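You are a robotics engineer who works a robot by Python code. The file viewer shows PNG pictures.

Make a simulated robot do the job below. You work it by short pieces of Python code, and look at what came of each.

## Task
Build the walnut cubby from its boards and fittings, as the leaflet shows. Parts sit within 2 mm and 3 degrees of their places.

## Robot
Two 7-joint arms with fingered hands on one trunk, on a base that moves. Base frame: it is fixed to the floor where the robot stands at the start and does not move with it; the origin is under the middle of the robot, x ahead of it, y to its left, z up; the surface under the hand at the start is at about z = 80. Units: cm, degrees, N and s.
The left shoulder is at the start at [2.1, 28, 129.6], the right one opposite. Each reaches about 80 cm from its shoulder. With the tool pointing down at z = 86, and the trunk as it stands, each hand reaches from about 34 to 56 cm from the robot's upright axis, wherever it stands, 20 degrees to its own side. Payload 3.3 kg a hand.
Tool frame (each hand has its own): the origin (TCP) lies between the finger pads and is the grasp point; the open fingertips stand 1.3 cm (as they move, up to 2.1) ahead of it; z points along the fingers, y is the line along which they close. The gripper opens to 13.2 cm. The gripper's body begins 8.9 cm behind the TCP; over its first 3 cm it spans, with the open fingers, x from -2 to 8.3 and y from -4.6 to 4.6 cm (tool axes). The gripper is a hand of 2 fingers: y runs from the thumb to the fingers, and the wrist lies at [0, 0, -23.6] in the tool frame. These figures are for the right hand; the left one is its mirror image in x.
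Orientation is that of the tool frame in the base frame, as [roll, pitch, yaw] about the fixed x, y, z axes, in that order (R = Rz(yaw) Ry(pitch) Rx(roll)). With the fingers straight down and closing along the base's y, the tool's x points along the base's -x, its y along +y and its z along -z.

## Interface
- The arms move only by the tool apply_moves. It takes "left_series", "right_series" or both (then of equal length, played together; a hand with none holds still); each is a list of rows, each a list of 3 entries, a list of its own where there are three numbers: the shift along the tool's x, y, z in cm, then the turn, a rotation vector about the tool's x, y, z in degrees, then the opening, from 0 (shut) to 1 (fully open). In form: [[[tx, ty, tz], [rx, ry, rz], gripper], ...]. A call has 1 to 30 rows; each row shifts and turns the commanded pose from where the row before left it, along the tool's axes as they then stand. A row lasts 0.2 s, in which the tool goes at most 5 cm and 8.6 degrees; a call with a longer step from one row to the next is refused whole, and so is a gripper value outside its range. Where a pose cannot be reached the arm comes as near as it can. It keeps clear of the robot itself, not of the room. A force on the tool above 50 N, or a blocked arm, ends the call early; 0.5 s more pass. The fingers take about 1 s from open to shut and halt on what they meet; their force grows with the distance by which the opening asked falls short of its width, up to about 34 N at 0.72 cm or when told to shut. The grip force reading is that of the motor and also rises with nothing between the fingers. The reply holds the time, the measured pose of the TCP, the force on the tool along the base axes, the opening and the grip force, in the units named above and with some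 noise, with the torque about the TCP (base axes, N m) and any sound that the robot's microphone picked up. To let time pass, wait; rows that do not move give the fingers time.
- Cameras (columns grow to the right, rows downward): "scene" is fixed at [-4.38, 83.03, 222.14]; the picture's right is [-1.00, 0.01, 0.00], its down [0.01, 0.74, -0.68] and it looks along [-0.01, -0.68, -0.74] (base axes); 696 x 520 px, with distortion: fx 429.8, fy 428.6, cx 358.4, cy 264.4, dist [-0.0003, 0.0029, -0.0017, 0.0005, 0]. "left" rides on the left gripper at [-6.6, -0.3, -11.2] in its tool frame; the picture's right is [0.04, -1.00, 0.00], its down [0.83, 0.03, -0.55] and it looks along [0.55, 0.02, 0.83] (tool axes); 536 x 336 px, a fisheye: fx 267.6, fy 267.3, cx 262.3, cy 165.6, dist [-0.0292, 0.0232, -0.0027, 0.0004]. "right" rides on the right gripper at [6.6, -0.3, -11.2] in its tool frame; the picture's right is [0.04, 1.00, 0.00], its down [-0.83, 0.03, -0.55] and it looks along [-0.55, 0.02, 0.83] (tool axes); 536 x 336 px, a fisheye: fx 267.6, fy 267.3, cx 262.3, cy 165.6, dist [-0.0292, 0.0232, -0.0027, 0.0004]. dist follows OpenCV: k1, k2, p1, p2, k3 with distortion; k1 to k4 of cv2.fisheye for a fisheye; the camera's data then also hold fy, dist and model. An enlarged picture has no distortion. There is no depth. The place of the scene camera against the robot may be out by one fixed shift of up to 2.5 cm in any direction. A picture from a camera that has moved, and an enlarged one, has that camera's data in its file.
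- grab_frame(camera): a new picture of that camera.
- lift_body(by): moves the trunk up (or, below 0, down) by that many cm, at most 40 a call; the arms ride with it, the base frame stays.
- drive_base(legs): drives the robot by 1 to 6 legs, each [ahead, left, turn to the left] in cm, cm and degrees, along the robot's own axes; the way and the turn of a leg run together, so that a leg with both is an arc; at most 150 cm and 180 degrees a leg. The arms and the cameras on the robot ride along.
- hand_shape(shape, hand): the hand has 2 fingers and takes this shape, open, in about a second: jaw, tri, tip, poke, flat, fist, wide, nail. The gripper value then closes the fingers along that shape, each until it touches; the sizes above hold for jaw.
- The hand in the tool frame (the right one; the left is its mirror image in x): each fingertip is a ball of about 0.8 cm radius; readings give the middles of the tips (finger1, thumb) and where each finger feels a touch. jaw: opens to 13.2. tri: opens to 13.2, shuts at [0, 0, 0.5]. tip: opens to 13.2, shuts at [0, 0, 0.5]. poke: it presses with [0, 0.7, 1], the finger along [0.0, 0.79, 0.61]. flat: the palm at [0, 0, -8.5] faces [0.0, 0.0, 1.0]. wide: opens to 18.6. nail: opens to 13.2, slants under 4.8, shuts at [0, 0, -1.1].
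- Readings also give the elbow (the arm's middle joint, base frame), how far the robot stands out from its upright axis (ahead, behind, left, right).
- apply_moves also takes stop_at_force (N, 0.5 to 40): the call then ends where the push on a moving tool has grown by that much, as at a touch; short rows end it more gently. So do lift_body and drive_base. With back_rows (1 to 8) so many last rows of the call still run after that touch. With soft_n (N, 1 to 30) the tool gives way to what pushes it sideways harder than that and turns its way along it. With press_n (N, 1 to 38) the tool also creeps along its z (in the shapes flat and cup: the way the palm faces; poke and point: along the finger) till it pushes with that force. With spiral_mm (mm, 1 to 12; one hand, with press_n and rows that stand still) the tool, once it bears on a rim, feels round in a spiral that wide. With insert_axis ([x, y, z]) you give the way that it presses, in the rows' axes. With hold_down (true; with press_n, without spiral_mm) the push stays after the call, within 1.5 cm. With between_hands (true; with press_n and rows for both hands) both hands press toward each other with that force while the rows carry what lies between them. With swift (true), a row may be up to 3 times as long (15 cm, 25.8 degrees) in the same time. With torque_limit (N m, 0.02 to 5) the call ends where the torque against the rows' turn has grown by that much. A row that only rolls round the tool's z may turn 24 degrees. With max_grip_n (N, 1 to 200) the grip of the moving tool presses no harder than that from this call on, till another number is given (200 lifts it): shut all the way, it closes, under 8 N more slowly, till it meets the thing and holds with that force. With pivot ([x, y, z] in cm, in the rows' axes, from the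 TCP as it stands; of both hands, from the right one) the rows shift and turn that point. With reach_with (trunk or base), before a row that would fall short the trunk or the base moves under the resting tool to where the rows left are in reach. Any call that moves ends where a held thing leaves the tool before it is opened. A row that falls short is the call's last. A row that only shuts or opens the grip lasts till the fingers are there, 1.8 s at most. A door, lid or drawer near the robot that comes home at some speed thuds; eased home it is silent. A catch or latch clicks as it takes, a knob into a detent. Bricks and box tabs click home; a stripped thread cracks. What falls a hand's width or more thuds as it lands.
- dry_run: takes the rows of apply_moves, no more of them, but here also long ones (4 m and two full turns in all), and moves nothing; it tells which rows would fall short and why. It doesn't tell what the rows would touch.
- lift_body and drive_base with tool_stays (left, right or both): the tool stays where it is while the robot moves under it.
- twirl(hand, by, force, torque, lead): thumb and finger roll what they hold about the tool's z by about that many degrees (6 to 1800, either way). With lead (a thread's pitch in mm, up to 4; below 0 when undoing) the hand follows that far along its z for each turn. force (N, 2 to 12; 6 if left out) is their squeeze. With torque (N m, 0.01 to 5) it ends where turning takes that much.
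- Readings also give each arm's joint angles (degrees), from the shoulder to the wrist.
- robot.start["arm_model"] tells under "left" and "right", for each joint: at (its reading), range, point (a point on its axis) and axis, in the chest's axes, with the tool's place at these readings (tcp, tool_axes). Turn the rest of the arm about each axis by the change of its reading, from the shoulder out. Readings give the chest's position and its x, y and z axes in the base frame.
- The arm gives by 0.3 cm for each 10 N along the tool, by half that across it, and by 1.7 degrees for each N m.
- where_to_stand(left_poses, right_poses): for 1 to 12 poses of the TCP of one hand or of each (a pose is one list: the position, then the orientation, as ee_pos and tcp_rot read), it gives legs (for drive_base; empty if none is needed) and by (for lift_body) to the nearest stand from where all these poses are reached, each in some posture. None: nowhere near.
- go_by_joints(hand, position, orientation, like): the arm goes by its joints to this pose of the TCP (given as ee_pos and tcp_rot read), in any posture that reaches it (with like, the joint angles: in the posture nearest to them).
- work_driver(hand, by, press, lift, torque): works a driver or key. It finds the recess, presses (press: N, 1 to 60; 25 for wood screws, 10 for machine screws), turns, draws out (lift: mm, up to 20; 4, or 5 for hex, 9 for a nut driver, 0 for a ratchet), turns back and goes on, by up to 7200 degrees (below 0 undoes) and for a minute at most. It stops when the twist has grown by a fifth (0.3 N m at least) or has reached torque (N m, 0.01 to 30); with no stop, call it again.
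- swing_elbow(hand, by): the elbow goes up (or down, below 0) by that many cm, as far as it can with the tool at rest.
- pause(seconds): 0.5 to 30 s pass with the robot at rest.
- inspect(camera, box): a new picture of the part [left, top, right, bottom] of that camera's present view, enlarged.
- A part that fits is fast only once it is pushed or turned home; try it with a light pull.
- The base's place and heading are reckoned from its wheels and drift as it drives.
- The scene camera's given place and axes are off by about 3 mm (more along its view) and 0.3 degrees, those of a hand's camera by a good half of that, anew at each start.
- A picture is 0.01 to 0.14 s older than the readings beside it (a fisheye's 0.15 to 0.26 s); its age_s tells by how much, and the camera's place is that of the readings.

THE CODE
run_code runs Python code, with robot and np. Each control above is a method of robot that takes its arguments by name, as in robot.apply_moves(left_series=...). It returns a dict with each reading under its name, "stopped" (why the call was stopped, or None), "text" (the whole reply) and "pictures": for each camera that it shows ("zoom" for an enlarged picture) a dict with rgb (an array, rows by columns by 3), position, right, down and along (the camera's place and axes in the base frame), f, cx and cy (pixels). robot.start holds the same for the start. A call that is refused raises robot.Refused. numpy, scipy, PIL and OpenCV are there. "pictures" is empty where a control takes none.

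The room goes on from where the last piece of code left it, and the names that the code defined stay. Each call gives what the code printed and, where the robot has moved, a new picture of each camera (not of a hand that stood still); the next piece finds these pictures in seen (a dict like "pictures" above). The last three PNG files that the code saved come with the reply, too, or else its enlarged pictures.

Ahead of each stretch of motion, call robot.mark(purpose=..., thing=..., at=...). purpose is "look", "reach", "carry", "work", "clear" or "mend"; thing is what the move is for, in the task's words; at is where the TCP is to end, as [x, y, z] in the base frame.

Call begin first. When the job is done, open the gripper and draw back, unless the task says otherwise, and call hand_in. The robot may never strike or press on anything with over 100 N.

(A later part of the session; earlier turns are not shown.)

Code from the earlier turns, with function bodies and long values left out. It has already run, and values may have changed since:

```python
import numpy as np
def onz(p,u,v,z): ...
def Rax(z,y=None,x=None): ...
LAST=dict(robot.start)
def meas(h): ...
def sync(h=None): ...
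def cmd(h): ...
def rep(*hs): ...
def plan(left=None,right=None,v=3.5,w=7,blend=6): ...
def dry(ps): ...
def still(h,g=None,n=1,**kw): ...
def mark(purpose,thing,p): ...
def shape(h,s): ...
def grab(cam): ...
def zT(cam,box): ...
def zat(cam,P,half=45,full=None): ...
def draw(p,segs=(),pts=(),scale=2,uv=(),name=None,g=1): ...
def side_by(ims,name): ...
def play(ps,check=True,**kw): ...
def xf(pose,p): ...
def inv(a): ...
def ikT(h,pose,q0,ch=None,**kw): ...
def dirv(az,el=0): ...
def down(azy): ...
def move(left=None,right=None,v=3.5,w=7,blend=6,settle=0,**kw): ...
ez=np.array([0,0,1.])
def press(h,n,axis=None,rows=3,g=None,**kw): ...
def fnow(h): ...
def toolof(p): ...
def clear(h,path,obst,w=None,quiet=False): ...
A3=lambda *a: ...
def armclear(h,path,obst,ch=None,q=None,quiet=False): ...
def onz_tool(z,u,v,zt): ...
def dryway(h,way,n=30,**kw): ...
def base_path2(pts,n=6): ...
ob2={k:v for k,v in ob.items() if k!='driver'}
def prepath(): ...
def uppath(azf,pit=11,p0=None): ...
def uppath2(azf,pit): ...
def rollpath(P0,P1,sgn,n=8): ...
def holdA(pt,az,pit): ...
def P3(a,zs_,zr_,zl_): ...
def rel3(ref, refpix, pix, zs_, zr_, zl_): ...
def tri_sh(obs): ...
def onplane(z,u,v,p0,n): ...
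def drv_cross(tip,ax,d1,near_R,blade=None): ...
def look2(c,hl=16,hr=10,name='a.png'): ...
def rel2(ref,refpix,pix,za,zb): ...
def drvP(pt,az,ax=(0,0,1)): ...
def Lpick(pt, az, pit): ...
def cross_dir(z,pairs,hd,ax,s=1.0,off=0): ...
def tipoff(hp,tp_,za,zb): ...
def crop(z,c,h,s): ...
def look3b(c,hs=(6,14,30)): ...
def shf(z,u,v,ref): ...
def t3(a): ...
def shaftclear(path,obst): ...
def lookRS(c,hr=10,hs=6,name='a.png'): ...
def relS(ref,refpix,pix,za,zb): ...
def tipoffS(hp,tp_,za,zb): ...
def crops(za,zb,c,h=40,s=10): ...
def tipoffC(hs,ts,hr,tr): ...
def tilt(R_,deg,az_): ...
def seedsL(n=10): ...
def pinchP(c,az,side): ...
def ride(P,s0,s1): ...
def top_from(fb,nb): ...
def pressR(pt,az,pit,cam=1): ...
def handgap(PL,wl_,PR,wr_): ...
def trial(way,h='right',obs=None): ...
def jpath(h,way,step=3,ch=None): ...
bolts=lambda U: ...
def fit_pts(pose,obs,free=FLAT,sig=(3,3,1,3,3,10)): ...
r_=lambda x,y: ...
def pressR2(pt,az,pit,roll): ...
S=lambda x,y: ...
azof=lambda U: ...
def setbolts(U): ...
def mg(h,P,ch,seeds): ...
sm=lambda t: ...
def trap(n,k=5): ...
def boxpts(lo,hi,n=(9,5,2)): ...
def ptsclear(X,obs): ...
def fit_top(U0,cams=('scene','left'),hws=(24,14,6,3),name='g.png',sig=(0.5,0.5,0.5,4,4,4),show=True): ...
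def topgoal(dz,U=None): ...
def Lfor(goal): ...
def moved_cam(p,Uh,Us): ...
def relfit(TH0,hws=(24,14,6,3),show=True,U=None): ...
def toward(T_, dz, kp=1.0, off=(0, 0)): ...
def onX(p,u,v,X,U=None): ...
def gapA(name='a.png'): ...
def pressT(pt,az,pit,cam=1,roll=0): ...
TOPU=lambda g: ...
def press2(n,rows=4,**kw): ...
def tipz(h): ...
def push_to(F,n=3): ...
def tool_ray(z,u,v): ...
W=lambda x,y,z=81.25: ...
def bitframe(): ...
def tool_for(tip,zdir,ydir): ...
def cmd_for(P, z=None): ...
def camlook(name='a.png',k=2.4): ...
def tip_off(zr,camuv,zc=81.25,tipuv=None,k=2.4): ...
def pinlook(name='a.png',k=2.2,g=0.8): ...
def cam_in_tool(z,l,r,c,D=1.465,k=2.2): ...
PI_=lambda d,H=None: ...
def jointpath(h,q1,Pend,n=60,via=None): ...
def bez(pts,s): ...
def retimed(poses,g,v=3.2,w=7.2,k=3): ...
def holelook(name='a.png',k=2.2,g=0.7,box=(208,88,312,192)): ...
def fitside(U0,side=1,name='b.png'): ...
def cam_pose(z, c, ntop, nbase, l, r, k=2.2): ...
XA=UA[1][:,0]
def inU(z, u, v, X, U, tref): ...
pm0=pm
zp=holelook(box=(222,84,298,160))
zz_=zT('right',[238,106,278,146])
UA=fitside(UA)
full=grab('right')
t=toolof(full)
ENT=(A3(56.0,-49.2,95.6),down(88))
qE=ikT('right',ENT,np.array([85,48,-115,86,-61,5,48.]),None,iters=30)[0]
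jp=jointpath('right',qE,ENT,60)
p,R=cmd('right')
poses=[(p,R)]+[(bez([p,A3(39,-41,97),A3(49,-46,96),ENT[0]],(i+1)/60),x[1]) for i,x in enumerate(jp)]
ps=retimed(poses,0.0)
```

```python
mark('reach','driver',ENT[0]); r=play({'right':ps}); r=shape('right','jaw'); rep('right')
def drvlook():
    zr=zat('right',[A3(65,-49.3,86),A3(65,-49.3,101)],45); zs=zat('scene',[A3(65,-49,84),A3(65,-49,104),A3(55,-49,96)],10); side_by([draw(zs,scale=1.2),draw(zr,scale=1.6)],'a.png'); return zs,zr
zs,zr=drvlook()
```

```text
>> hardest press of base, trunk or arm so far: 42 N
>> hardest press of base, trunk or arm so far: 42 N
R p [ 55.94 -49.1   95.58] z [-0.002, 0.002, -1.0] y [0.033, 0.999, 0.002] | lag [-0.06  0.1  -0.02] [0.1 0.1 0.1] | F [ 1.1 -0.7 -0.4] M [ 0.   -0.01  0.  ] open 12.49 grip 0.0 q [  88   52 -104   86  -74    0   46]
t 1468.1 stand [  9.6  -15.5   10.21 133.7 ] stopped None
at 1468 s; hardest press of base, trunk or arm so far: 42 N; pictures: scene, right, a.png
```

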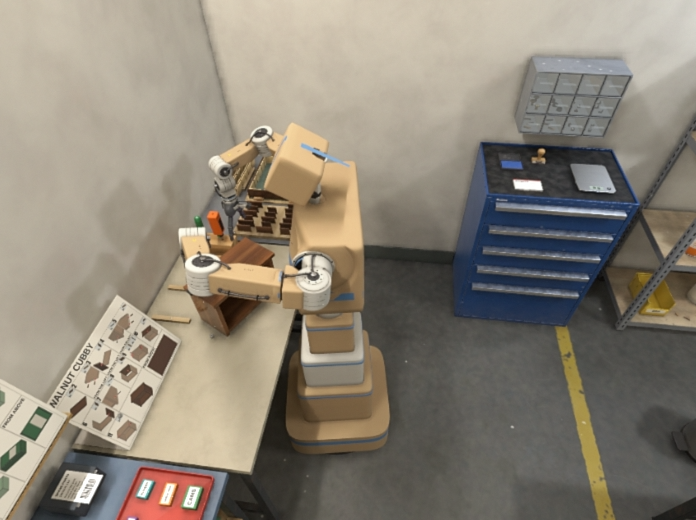

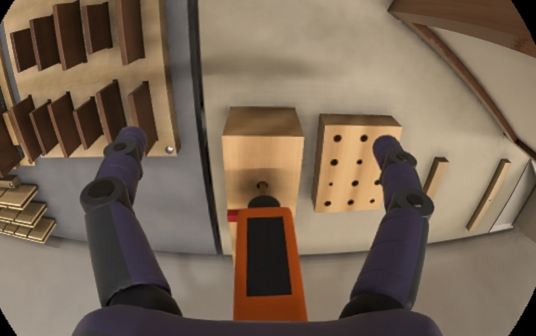

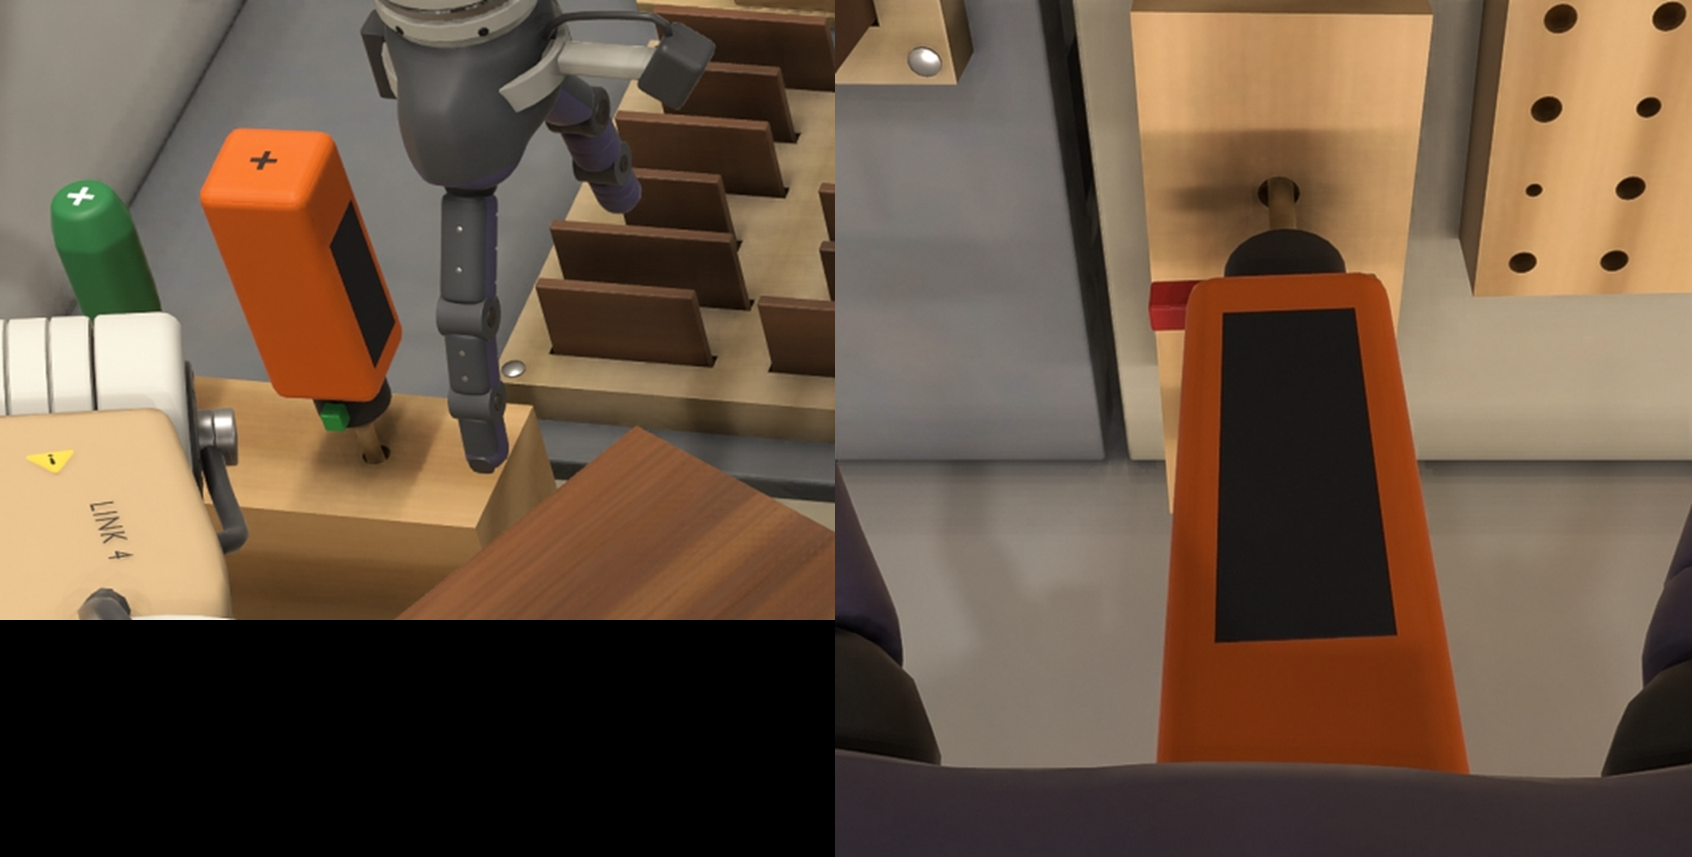

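```python
def drv_pose(zs,zr,holeS,topS,holeR,lab):
    hS=onz(zs,holeS[0]/1.2,holeS[1]/1.2,87.02); hR=onz(zr,(holeR[0]-835)/1.6,holeR[1]/1.6,87.02); tS=onz(zs,topS[0]/1.2,topS[1]/1.2,102.65)+(hR-hS)
    L_=[onz(zr,(x-835)/1.6,y/1.6,z) for (x,y),z in zip(lab,(93.1,93.1,99.45,99.45))]; d=(L_[1]-L_[0])+(L_[3]-L_[2])
    print('hole',hR,hS,'top',tS,'label mids',(L_[0]+L_[1])/2,(L_[2]+L_[3])/2); ax=(tS-hR)/np.linalg.norm(tS-hR); az=np.degrees(np.arctan2(d[1],d[0])); print(ax,az); return tS,ax,az
top_,axD,azD=drv_pose(zs,zr,(375,454),(263,160),(1279,191),((1223,312),(1355,307),(1215,642),(1397,634)))
def take_driver(top_,axD,azD):
    Rg=Rax(-axD,y=dirv(azD)); pg=top_-axD*9.1; p,R=cmd('right')
    ps=plan(right=[(A3(p[0]+2.5,pg[1],95.3),Rg,0.7),(pg+axD*1.5-A3(1.5,0,0),Rg,0.64),(pg+axD*0.7,Rg,0.62)],v=2.0,blend=1.5)['right']; ps.append(ps[-1])
    mark('reach','driver',pg); r=play({'right':ps})
    r=move(right=[(pg-axD*0.7,Rg)],v=0.35,stop_at_force=4); rep('right'); return r
r=take_driver(top_,axD,azD-3); zr=grab('right'); draw(zr,scale=1.8,name='a.png')
```

```text
hole [ 64.98 -49.04  87.02] [ 65.12 -49.02  87.02] top [ 65.28 -48.55 102.65] label mids [ 63.23 -48.88  93.1 ] [ 63.57 -48.72  99.45]
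[0.02 0.03 1.  ] 93.70085829328447
>> hardest press of base, trunk or arm so far: 42 N
>> hardest press of base, trunk or arm so far: 42 N
>> stopped in row 5 (right hand): the force on the tool changed by as much as was asked; the commanded pose now lies on the row's line, as far along as the tool got
R p [ 65.08 -48.66  93.47] z [-0.021, -0.028, -0.999] y [-0.015, 1.0, -0.028] | lag [0. 0. 0.] [0. 0. 0.] | F [-0.5 -0.1  1.8] M [ 0.02 -0.02  0.03] open 8.11 grip 0.1 q [  85   24 -120   33  -69   22   23]
t 1472.7 stand [  9.6  -15.5   10.21 133.74] stopped stopped in row 5 (right hand): the force on the tool changed by as much as was asked; the commanded pose now lies on the row's line, as far along as the tool got
at 1473 s; hardest press of base, trunk or arm so far: 42 N; pictures: scene, right, a.png
```

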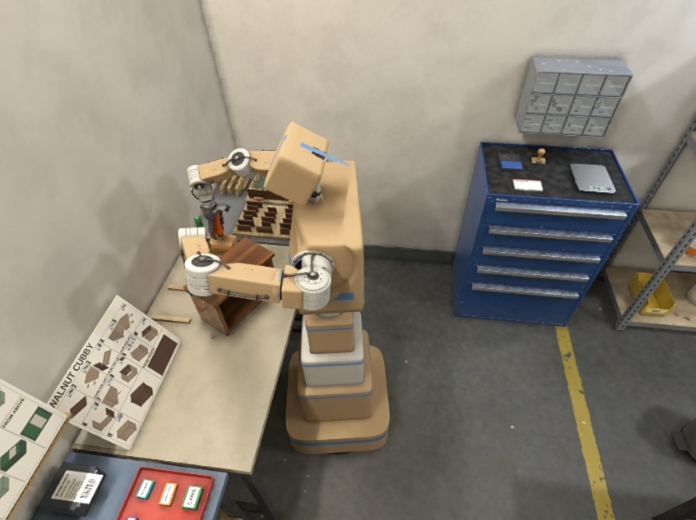

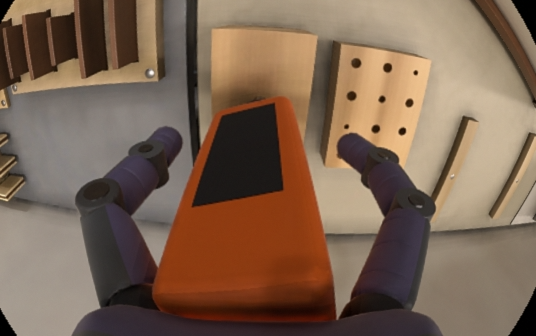

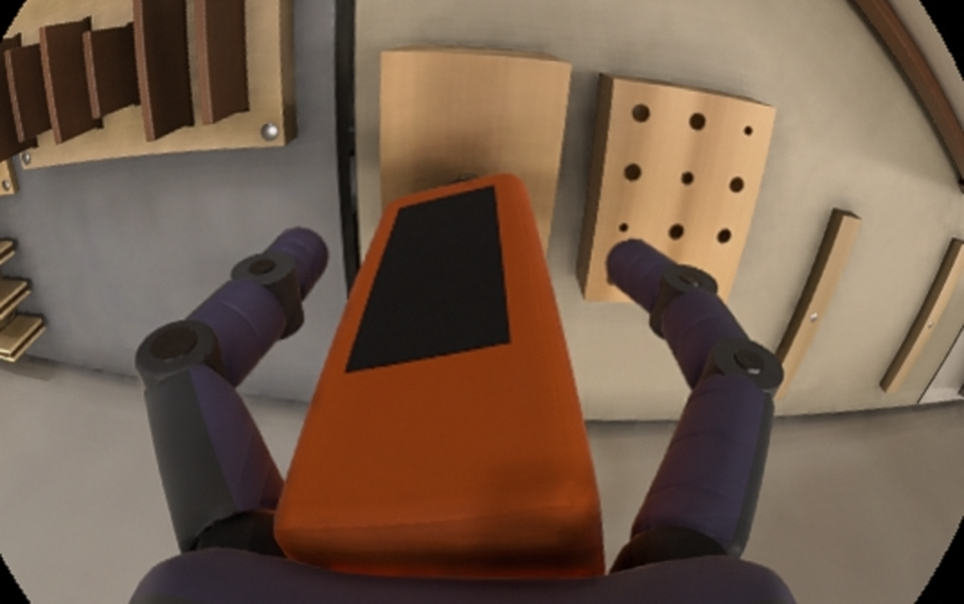

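```python
p,R=cmd('right'); pn=p+R@A3(0,-0.12,0)
r=play({'right':[(pn,R,0.0)]*7},check=False,max_grip_n=200); rep('right'); print(LAST['right_fingertips'],LAST.get('right_touch'))
if LAST['right_grip_force']<30: r=still('right',g=0,n=6); rep('right'); print(LAST['right_fingertips'],LAST.get('right_touch'))
```

```text
>> hardest press of base, trunk or arm so far: 42 N
R p [ 65.03 -48.84  93.54] z [-0.021, -0.03, -0.999] y [-0.015, 0.999, -0.03] | lag [-0.05 -0.06  0.07] [-0.1 -0.   0. ] | F [0.1 0.2 1.8] M [0.04 0.02 0.02] open 4.27 grip 33.9 q [  85   25 -120   33  -69   22   23]
t 1476.8 stand [  9.6  -15.5   10.21 133.74] stopped None
[[0.0, 2.58, 0.33], [-0.02, -2.71, 0.33]] [[-0.14, 2.21, 0.35], [0.1, -2.21, 0.32]]
at 1477 s; hardest press of base, trunk or arm so far: 42 N; pictures: scene, right
```

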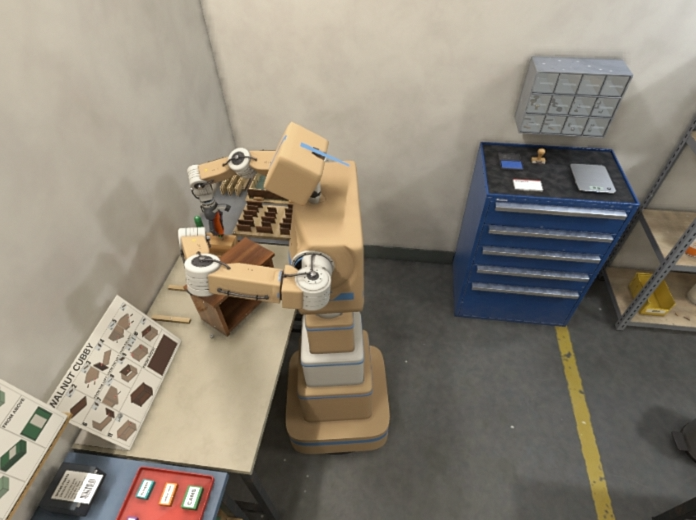

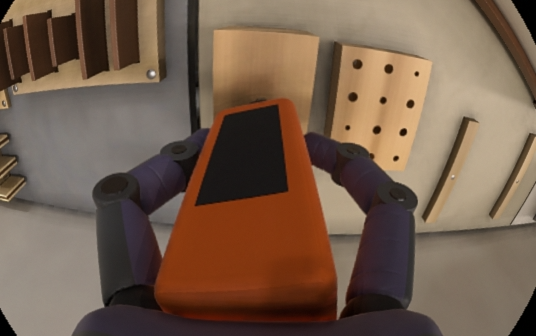

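```python
p,R=cmd('right'); STOW=meas('right'); mark('carry','driver',A3(58,-49.5,102.5))
r=move(right=[(p-R[:,2]*8.8,R),(A3(58,-49.5,102.6),R)],v=2.4,blend=2.0); rep('right'); zr=zT('right',[238,58,282,102]); draw(zr,scale=2.4,name='a.png',g=0.8)
```

```text
>> hardest press of base, trunk or arm so far: 42 N
R p [ 57.88 -49.51 102.51] z [-0.024, -0.028, -0.999] y [-0.015, 0.999, -0.028] | lag [-0.12 -0.01 -0.09] [-0.   0.2  0. ] | F [ 0.6 -0.4 -3.7] M [ 0.01  0.03 -0.01] open 4.26 grip 33.8 q [ 105   47 -119   84  -75   12   45]
t 1480.2 stand [  9.6  -15.5   10.21 134.05] stopped None
at 1480 s; hardest press of base, trunk or arm so far: 42 N; pictures: scene, right, a.png
```

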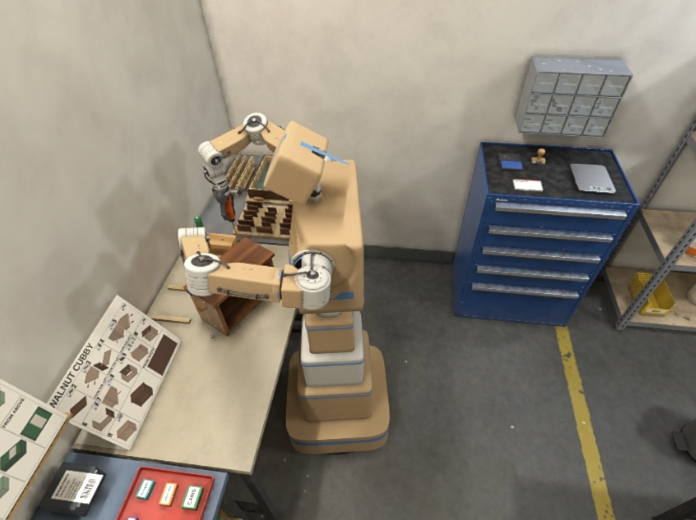

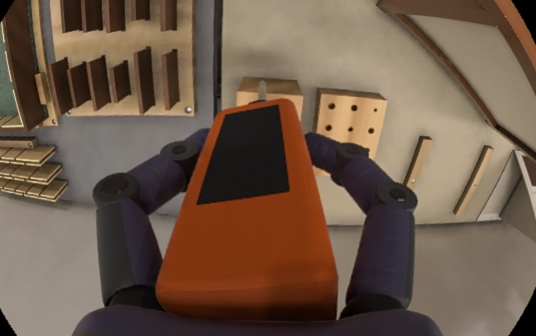

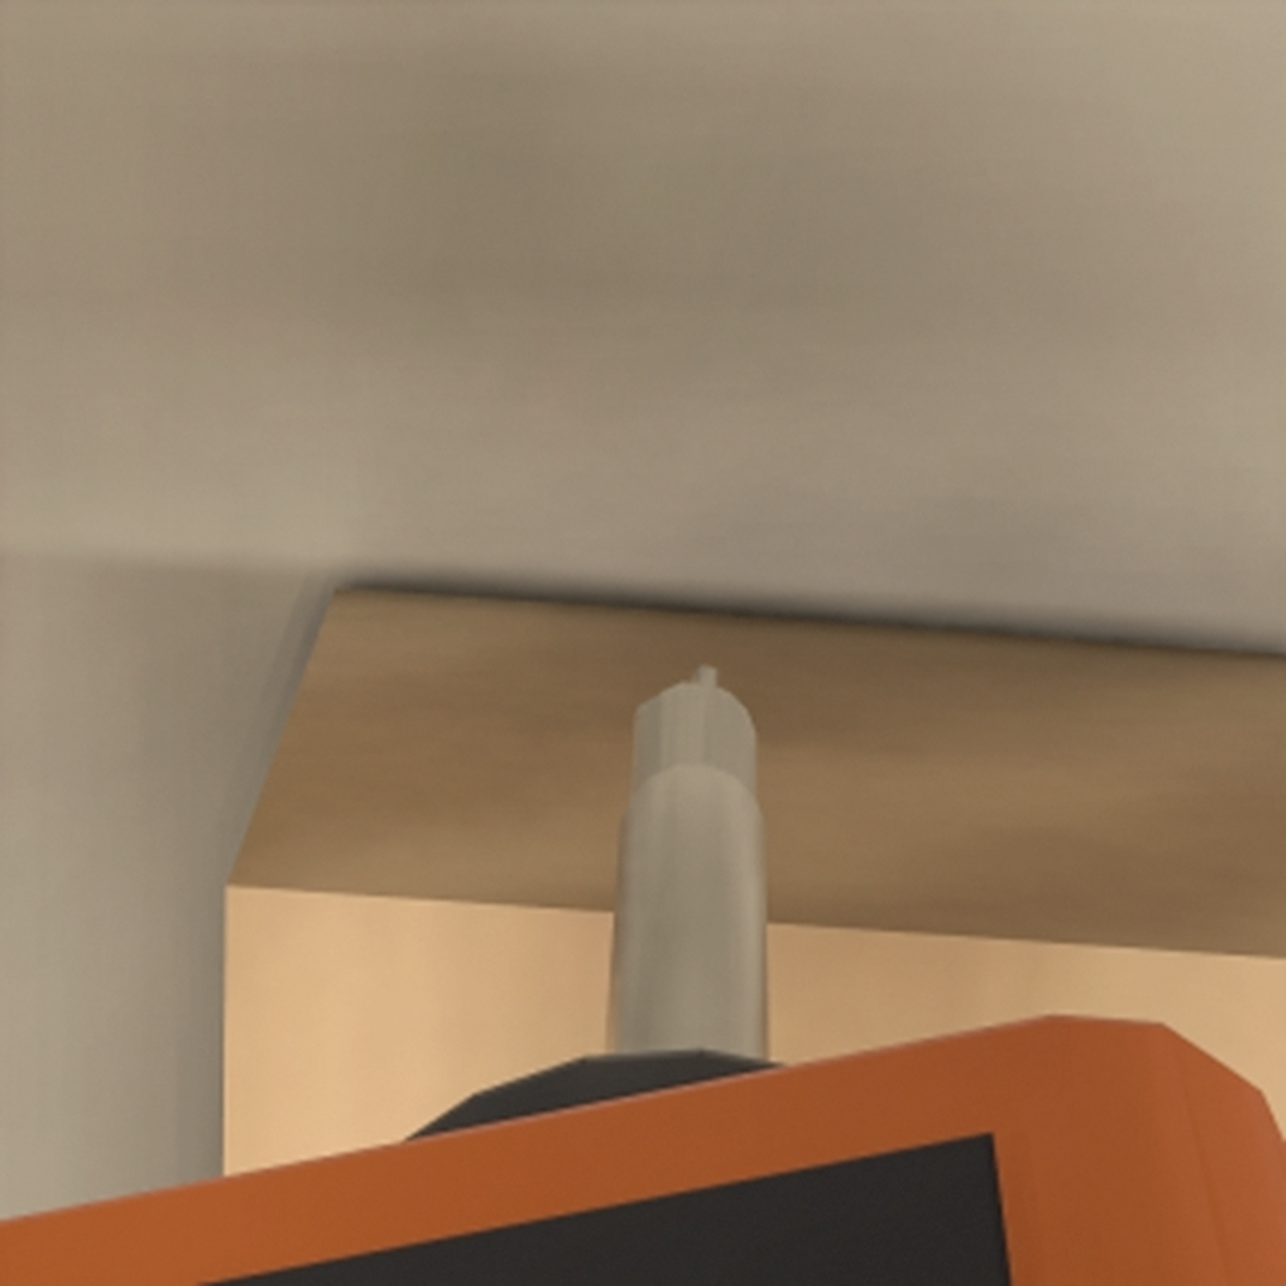

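```python
k=2.4; bl=[onz_tool(zr,x/k,y/k,12.55) for x,y in((637,708),(755,732),(708,667))]; c_=(bl[0]+bl[1])/2; d=bl[1]-bl[0]; print(c_,np.degrees(np.arctan2(d[1],d[0]))-90,np.degrees(np.arctan2(*(bl[2]-c_)[1::-1])))
TIP=onz_tool(zr,698/k,688/k,13.0); print(TIP); BL=9.0
AXT=TIP-A3(-0.15,-0.1,-9); AXT/=np.linalg.norm(AXT); print(AXT)
CA=xf(UA,[14.95,-1.0,15.57]); XA=UA[1][:,0]
PD=tool_for(CA+XA*2.5,-XA,ez); print(PD[0],PD[1].round(2))
qD=ikT('right',PD,np.array([-20,65,-65,85,55,60,55.]),None,iters=40); print(qD); qD=qD[0]
jp=jointpath('right',qD,PD,60); p,R=cmd('right')
poses=[(p,R)]+[(bez([p,A3(50,-52,103),A3(38,-53,101),PD[0]],(i+1)/60),x[1]) for i,x in enumerate(jp)]
ps=retimed(poses,0.0,v=2.8,w=6); print(len(ps)); dry({'right':ps}); clear('right',ps,ob2,w=4.3); armclear('right',ps,ob2)
obs={k_:v_ for k_,v_ in ob2.items() if k_!='driver'}
for i,x in enumerate(ps):
    X=np.array([xf(x[:2],TIP*s) for s in(0.3,0.65,1)]); o=ptsclear(X,obs); kk=min(o,key=o.get); 
    if i%2==0 or i==len(ps)-1: print(i,X[-1].round(1),kk,round(o[kk],1))
```

```text
[-0.23  0.09 12.55] 9.27865475065731 10.57401359494374
[-0.2  0.1 13. ]
[-0.    0.01  1.  ]
[ 33.41 -46.17  97.74] [[-0.88 -0.13  0.46]
 [ 0.45  0.08  0.89]
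 [-0.16  0.99 -0.01]]
(array([-33.24,  64.94, -50.41,  82.36,  57.24,  63.75,  49.12]), np.float64(1.5973371990466236e-14), np.float64(26.76317308863345))
22
dry(22): every row is in reach
right fingertips at the last pose, as now bent (base frame): [[27.6, -50.1, 100.2], [28.3, -50.6, 95.0]]
right {'driver': (3.4, 0, [0.0, -3.0, 0.5]), 'rack': (4.2, 21, [0.0, -2.4, -13.0])}
right arm {'rack': (5.4, 21)}
0 [ 57.6 -49.4  89.6] stand 3.9
2 [ 55.6 -47.7  89.9] stand 5.7
4 [ 53.2 -45.8  90.6] stand 8.1
6 [ 51.  -43.9  91.7] A 8.1
8 [ 48.9 -42.2  93.1] A 6.0
10 [ 47.2 -40.7  94.6] A 4.7
12 [ 45.8 -39.6  96.2] A 4.2
14 [ 44.5 -38.8  97.6] top 3.8
16 [ 43.3 -38.2  98.5] top 3.3
18 [ 41.7 -37.1  98.7] top 3.1
20 [ 39.9 -35.2  98. ] top 2.8
21 [ 39.6 -34.7  97.8] A 2.7
at 1480 s; hardest press of base, trunk or arm so far: 42 N; pictures: scene
```

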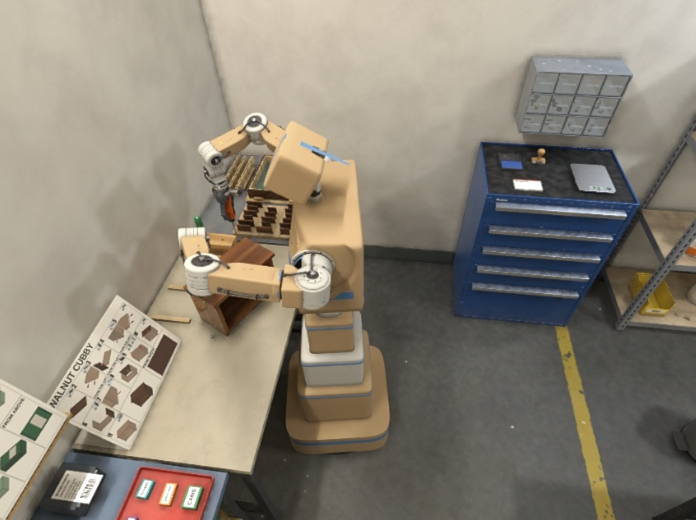

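```python
mark('carry','driver',PD[0]); r=play({'right':ps+[ps[-1]]}); rep(); print(LAST['right_fingertips'])
def bitlook(name='a.png',k=2.4,g=0.7,box=(240,56,284,100)):
    z=zT('right',list(box)); draw(z,scale=k,name=name,g=g); return z
zr=bitlook()
```

```text
>> hardest press of base, trunk or arm so far: 42 N
L p [ 54.57  -7.05 102.99] z [0.244, -0.113, -0.963] y [-0.451, -0.892, -0.01] | lag [ 0.11 -0.06 -0.15] [-0.3  0.1  0.1] | F [-0.2  1.7 22.7] M [-0.02 -0.   -0.01] open 0.37 grip 0.1 q [  96   -3 -104   74  -66    0   41]
R p [ 33.36 -46.28  97.75] z [0.463, 0.887, -0.007] y [-0.139, 0.08, 0.987] | lag [-0.05 -0.1   0.01] [-0.  -0.2 -0.1] | F [ 0.6  0.2 -2.7] M [ 0.06 -0.03 -0.03] open 4.21 grip 33.9 q [-21  66 -72  80  74  58  57]
t 1485.3 stand [  9.6  -15.5   10.21 133.78] stopped None
[[-0.01, 2.5, 0.29], [-0.02, -2.71, 0.33]]
at 1485 s; hardest press of base, trunk or arm so far: 42 N; pictures: scene, right, a.png
```

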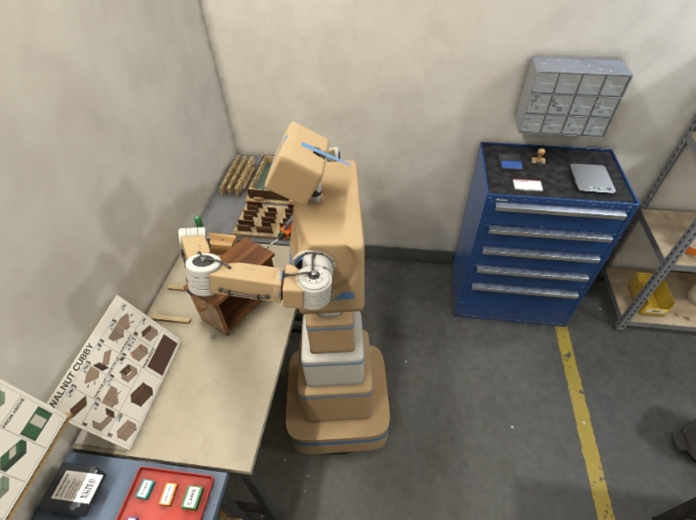

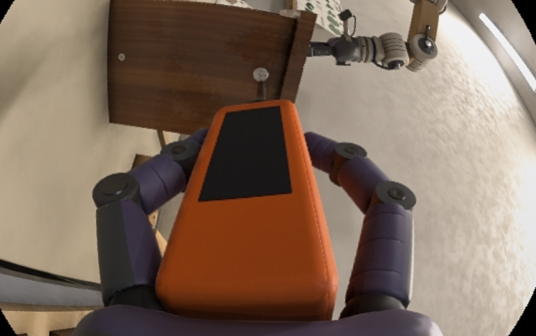

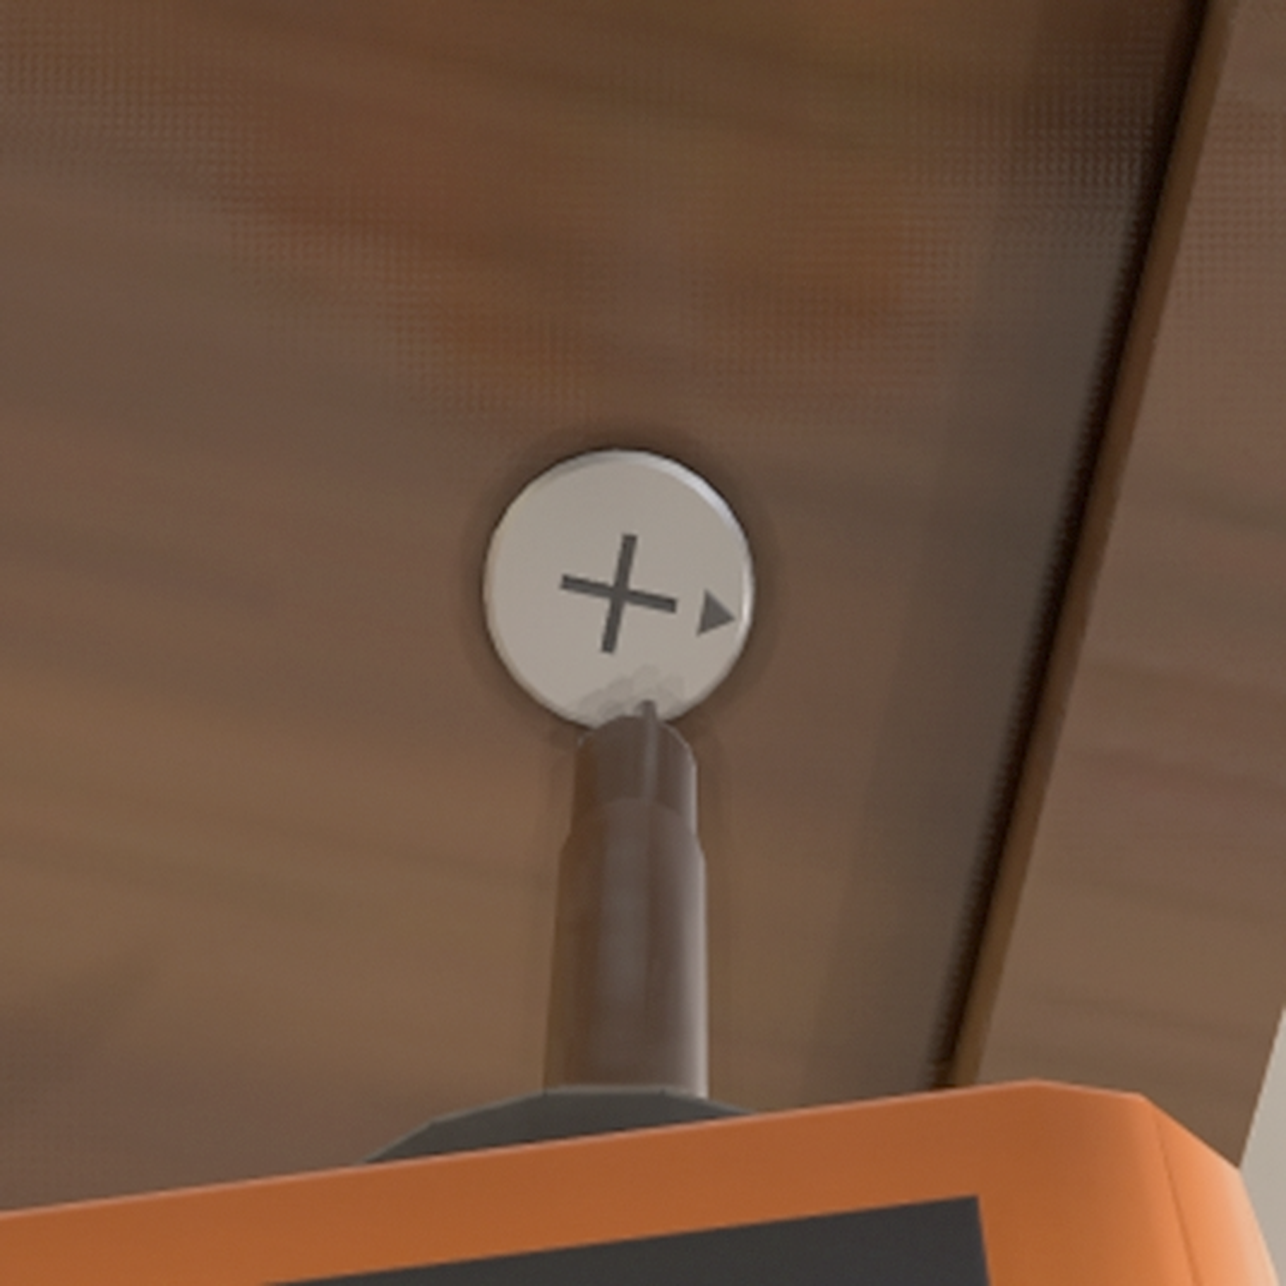

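```python
TIP=onz_tool(zr,638/k,719.5/k,13.0); AXT=TIP-A3(-0.15,-0.1,-9); AXT/=np.linalg.norm(AXT); print(TIP,AXT)
def face_in_tool(z,c,l,r,D=1.465,k=2.4):
    zt=14
    for i in range(6): zt=(zt+11.2)*D/np.linalg.norm(onz_tool(z,l[0]/k,l[1]/k,zt)-onz_tool(z,r[0]/k,r[1]/k,zt))-11.2
    return onz_tool(z,c[0]/k,c[1]/k,zt-0.05)
Fc=face_in_tool(zr,(619,593.5),(483,588),(755,592)); print(Fc)
UA=fitside(UA); t=toolof(grab('right')); Fw=xf(UA,inU(zr,619/k,593.5/k,14.96,UA,t)); Fc2=xf(inv(t),Fw); print(Fc2,xf(inv(UA),Fw))
XA=UA[1][:,0]; aw=t[1]@AXT; print('axis error deg',np.degrees(np.cross(aw,-XA)))
```

```text
[-0.17 -0.   13.  ] [-0.  0.  1.]
[-0.12 -0.1  15.21]
fit: d [ 0.36  0.01 -0.12 -0.32 -0.16 -0.68] inliers 148/211
[-0.23 -0.1  15.65] [14.96 -0.88 15.58]
axis error deg [ 0.09 -0.05 -0.61]
at 1485 s; hardest press of base, trunk or arm so far: 42 N; pictures: b.png
```

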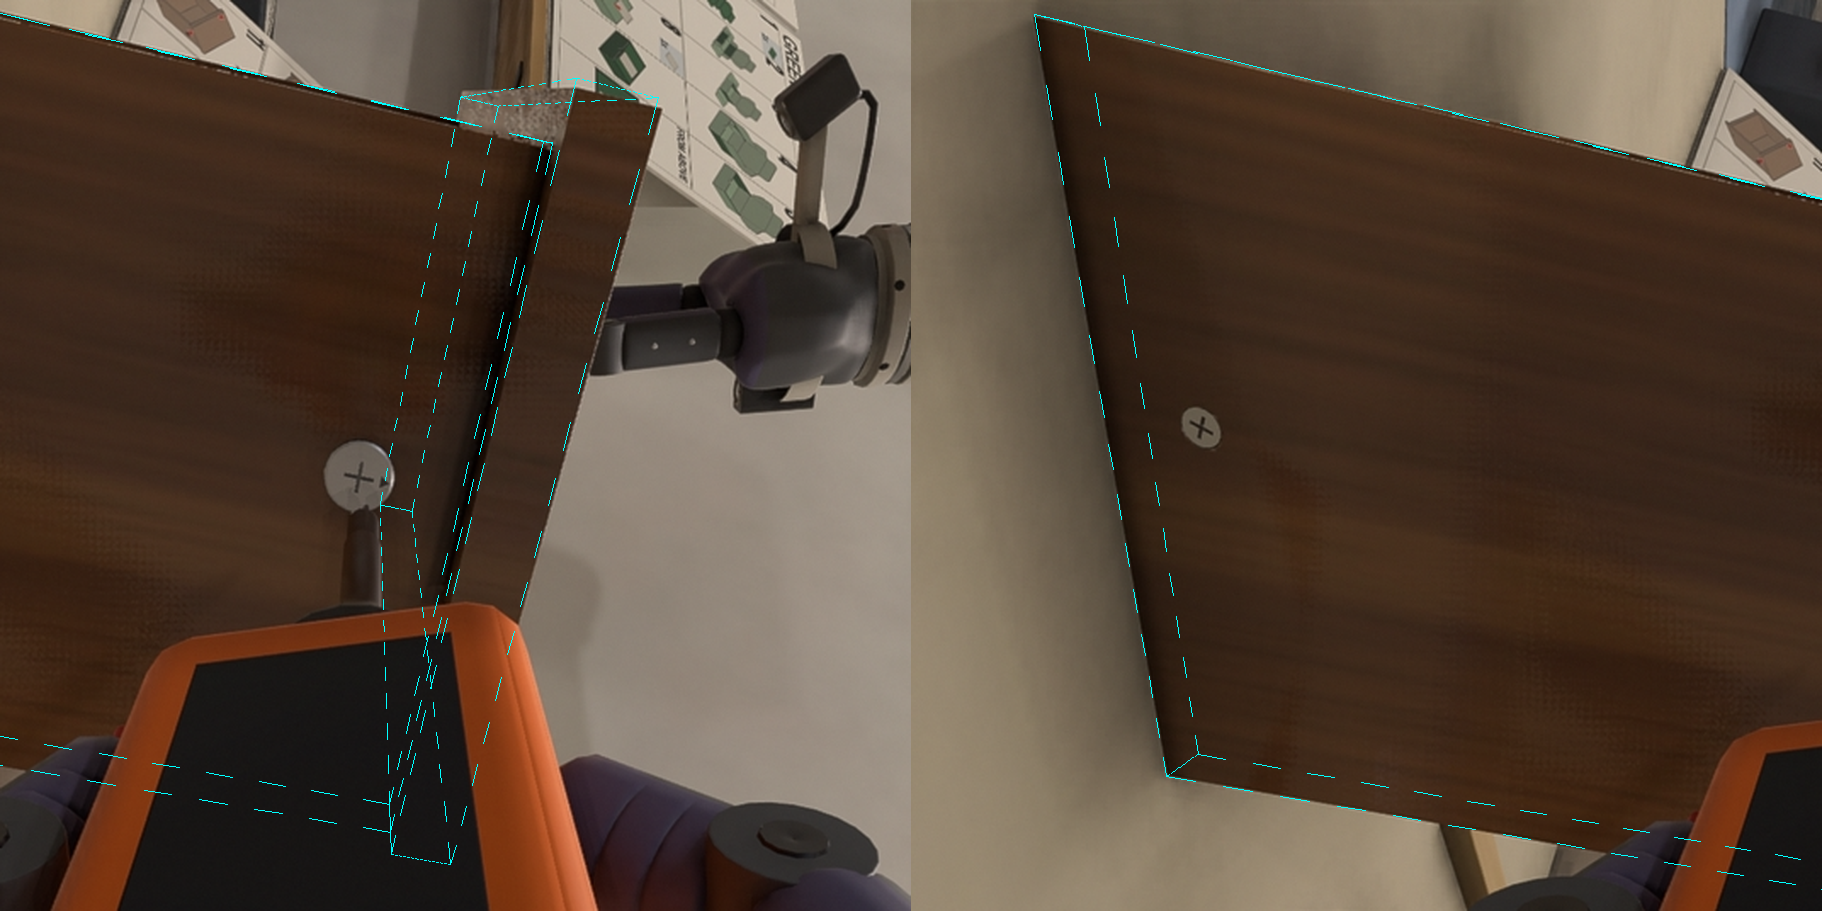

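```python
p,R=cmd('right'); mark('work','cam',p+R[:,2]*2.8); r=move(right=[(p+R@A3(0,-0.1,1.95),R)],v=0.7,settle=2); rep('right'); zr=bitlook()
```

```text
>> hardest press of base, trunk or arm so far: 42 N
R p [ 34.31 -44.39  97.6 ] z [0.463, 0.887, -0.007] y [-0.139, 0.08, 0.987] | lag [-0.01  0.06 -0.02] [-0.  -0.2 -0.1] | F [ 0.4 -0.8 -2.9] M [ 0.06 -0.05  0.  ] open 4.15 grip 34.0 q [-19  67 -71  85  66  56  50]
t 1486.9 stand [  9.6  -15.5   10.21 133.83] stopped None
at 1487 s; hardest press of base, trunk or arm so far: 42 N; pictures: scene, right, a.png
```

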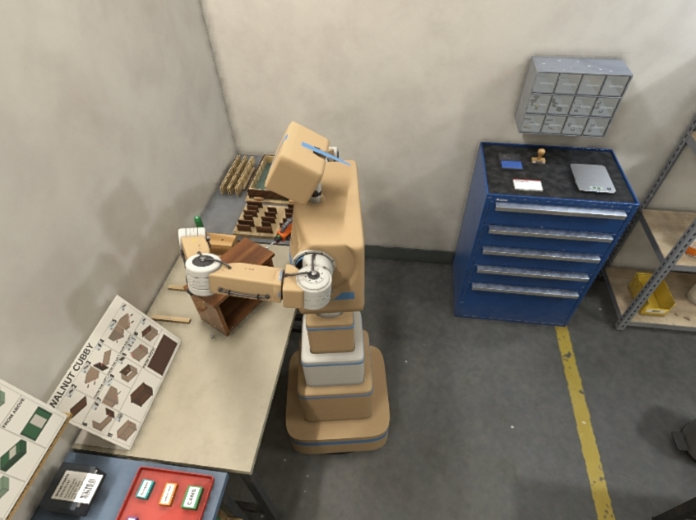

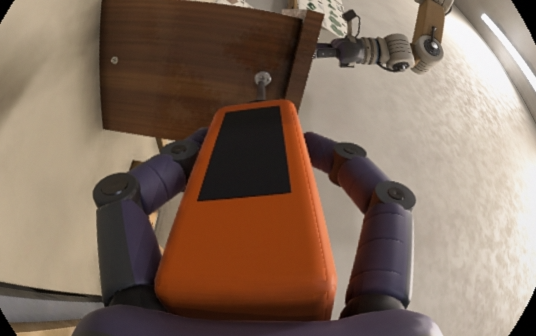

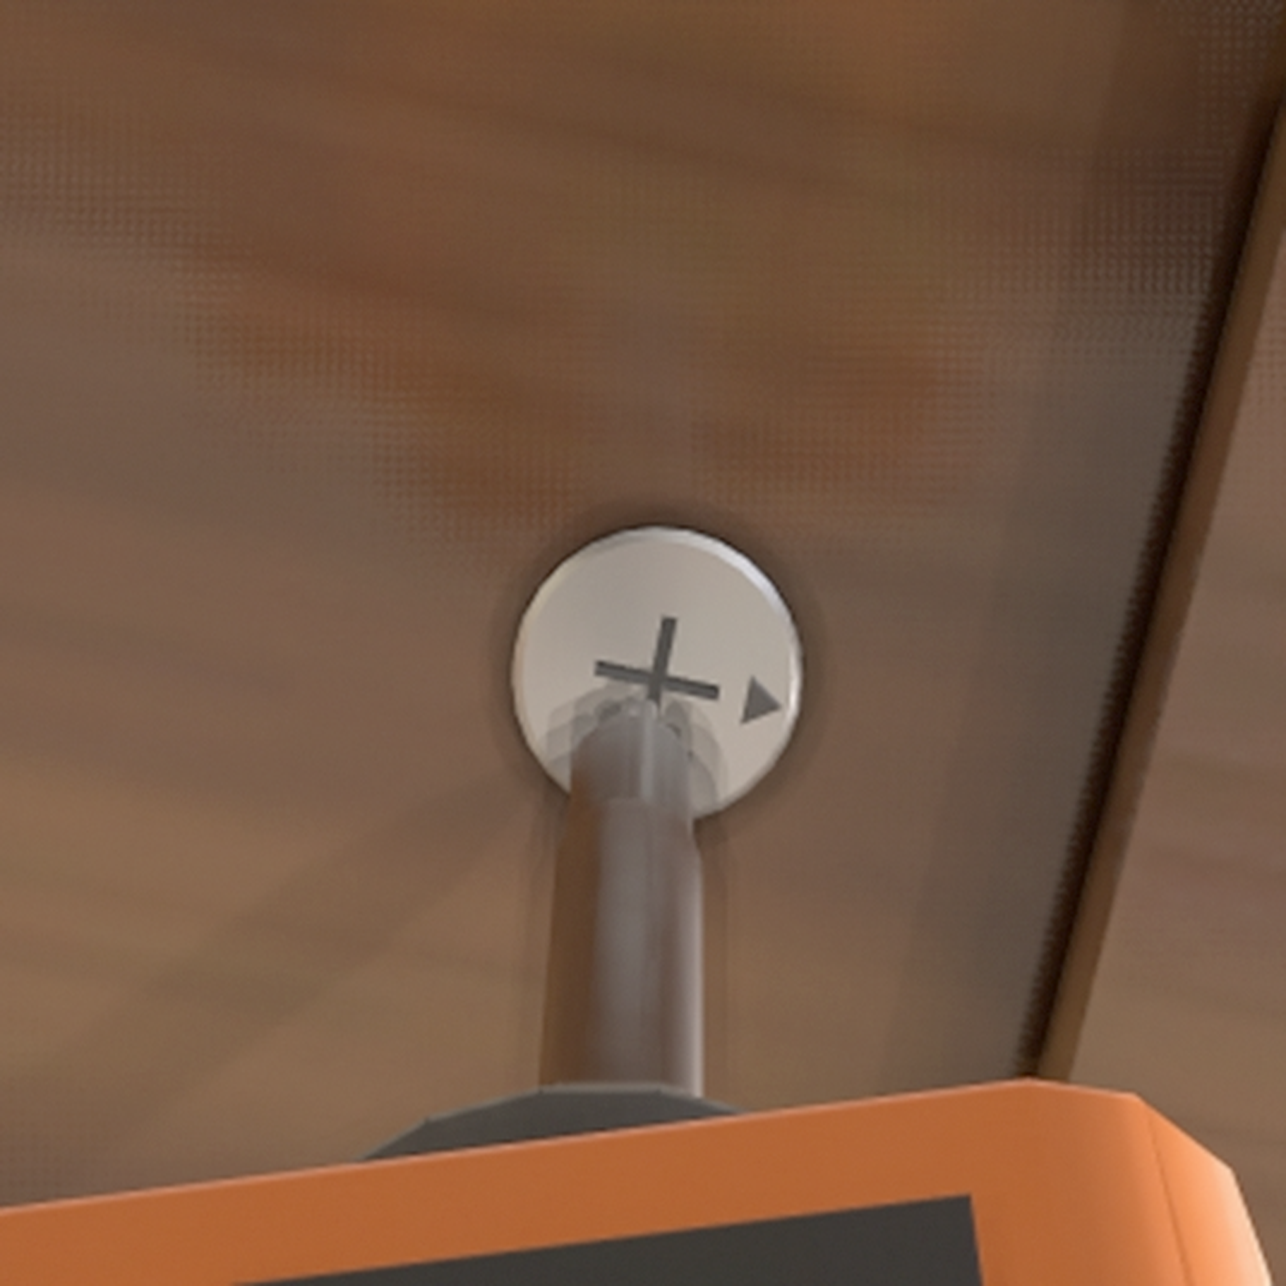

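```python
import time
print(meas('right')); print(cmd('right')); print(meas('left'))
```

```text
(array([ 34.31, -44.39,  97.6 ]), array([[-0.88, -0.14,  0.46],
       [ 0.46,  0.08,  0.89],
       [-0.16,  0.99, -0.01]]))
(array([ 34.32, -44.45,  97.62]), array([[-0.88, -0.13,  0.46],
       [ 0.45,  0.08,  0.89],
       [-0.16,  0.99, -0.01]]))
(array([ 54.62,  -6.9 , 103.07]), array([[ 0.86, -0.45,  0.25],
       [-0.44, -0.89, -0.11],
       [ 0.27, -0.01, -0.96]]))
at 1487 s; hardest press of base, trunk or arm so far: 42 N; pictures: none, as the robot has not moved
```

```python
z=bitlook('a.png')
print(TIP,AXT,BL)
```

```text
[-0.17 -0.   13.  ] [-0.  0.  1.] 9.0
at 1487 s; hardest press of base, trunk or arm so far: 42 N; pictures: a.png
```

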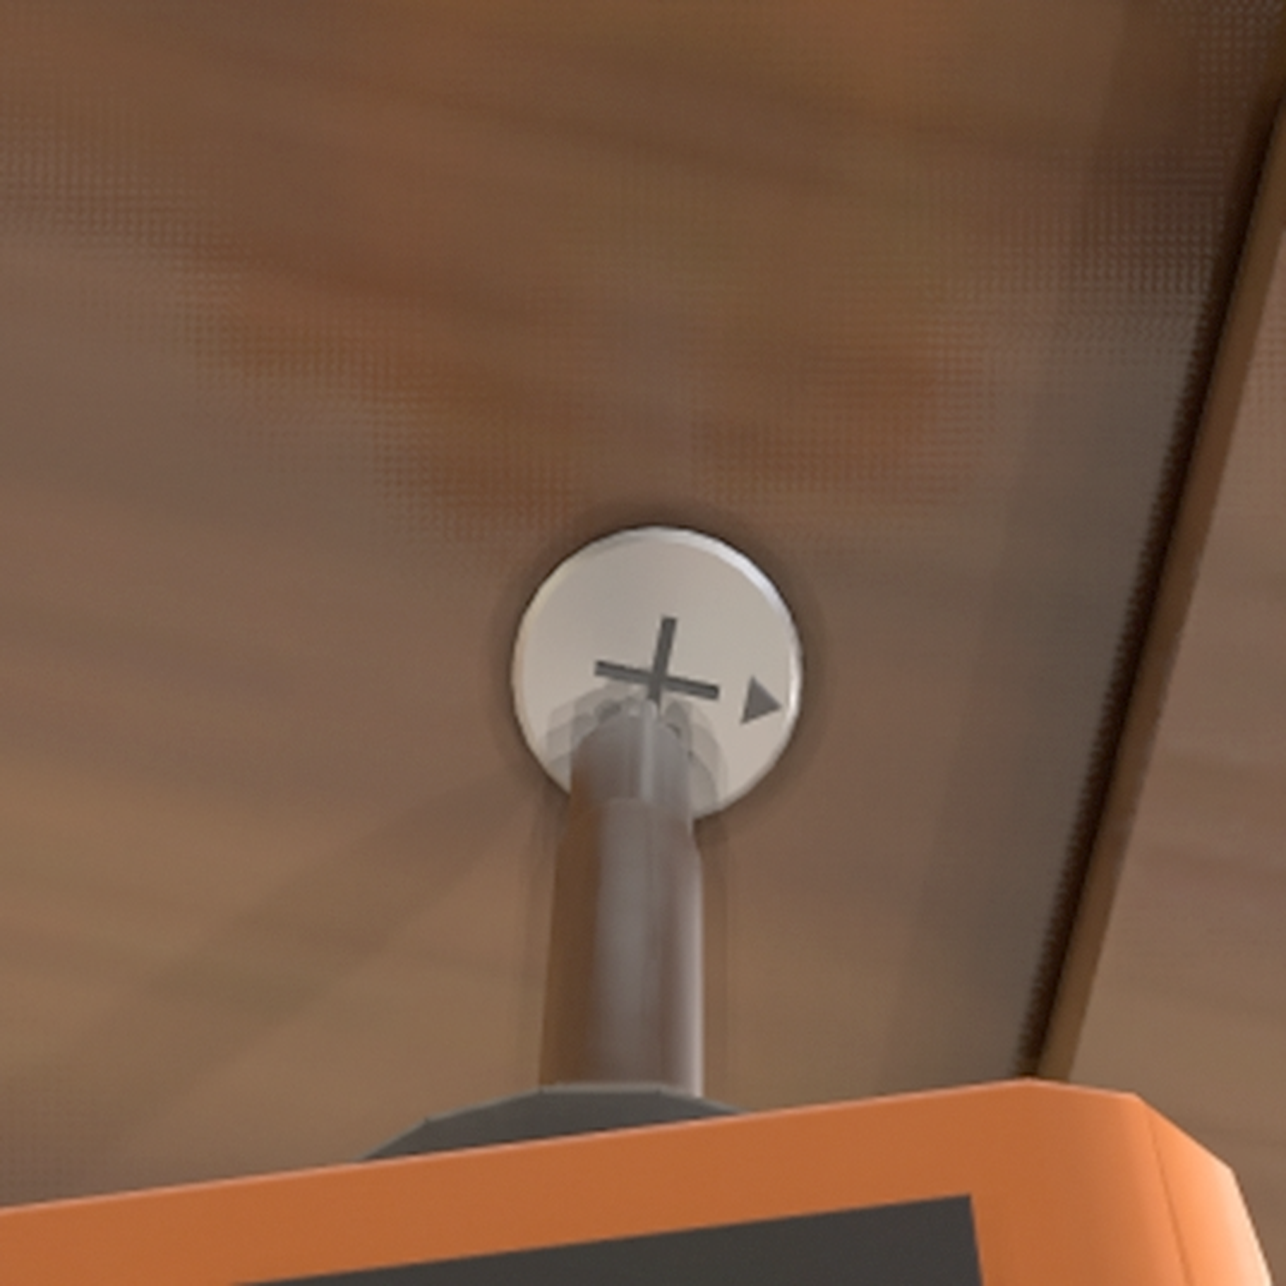

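```python
p,R=cmd('right')
p1=p+R@np.array([0.08,0.13,0.1]); p2=p+R@np.array([0.08,0.13,0.85])
mark('work','cam lock',p2)
r=move(right=[(p1,R),(p2,R)],v=0.2,blend=1,settle=1,stop_at_force=3)
print(r['stopped'],R.T@(meas('right')[0]-p),R.T@fnow('right'),fnow('left'))
z=bitlook('a.png')
```

```text
>> hardest press of base, trunk or arm so far: 42 N
None [0.04 0.14 0.83] [ 0.38 -4.51 -1.31] [ 0.01  3.03 25.3 ]
at 1489 s; hardest press of base, trunk or arm so far: 42 N; pictures: scene, right, a.png
```

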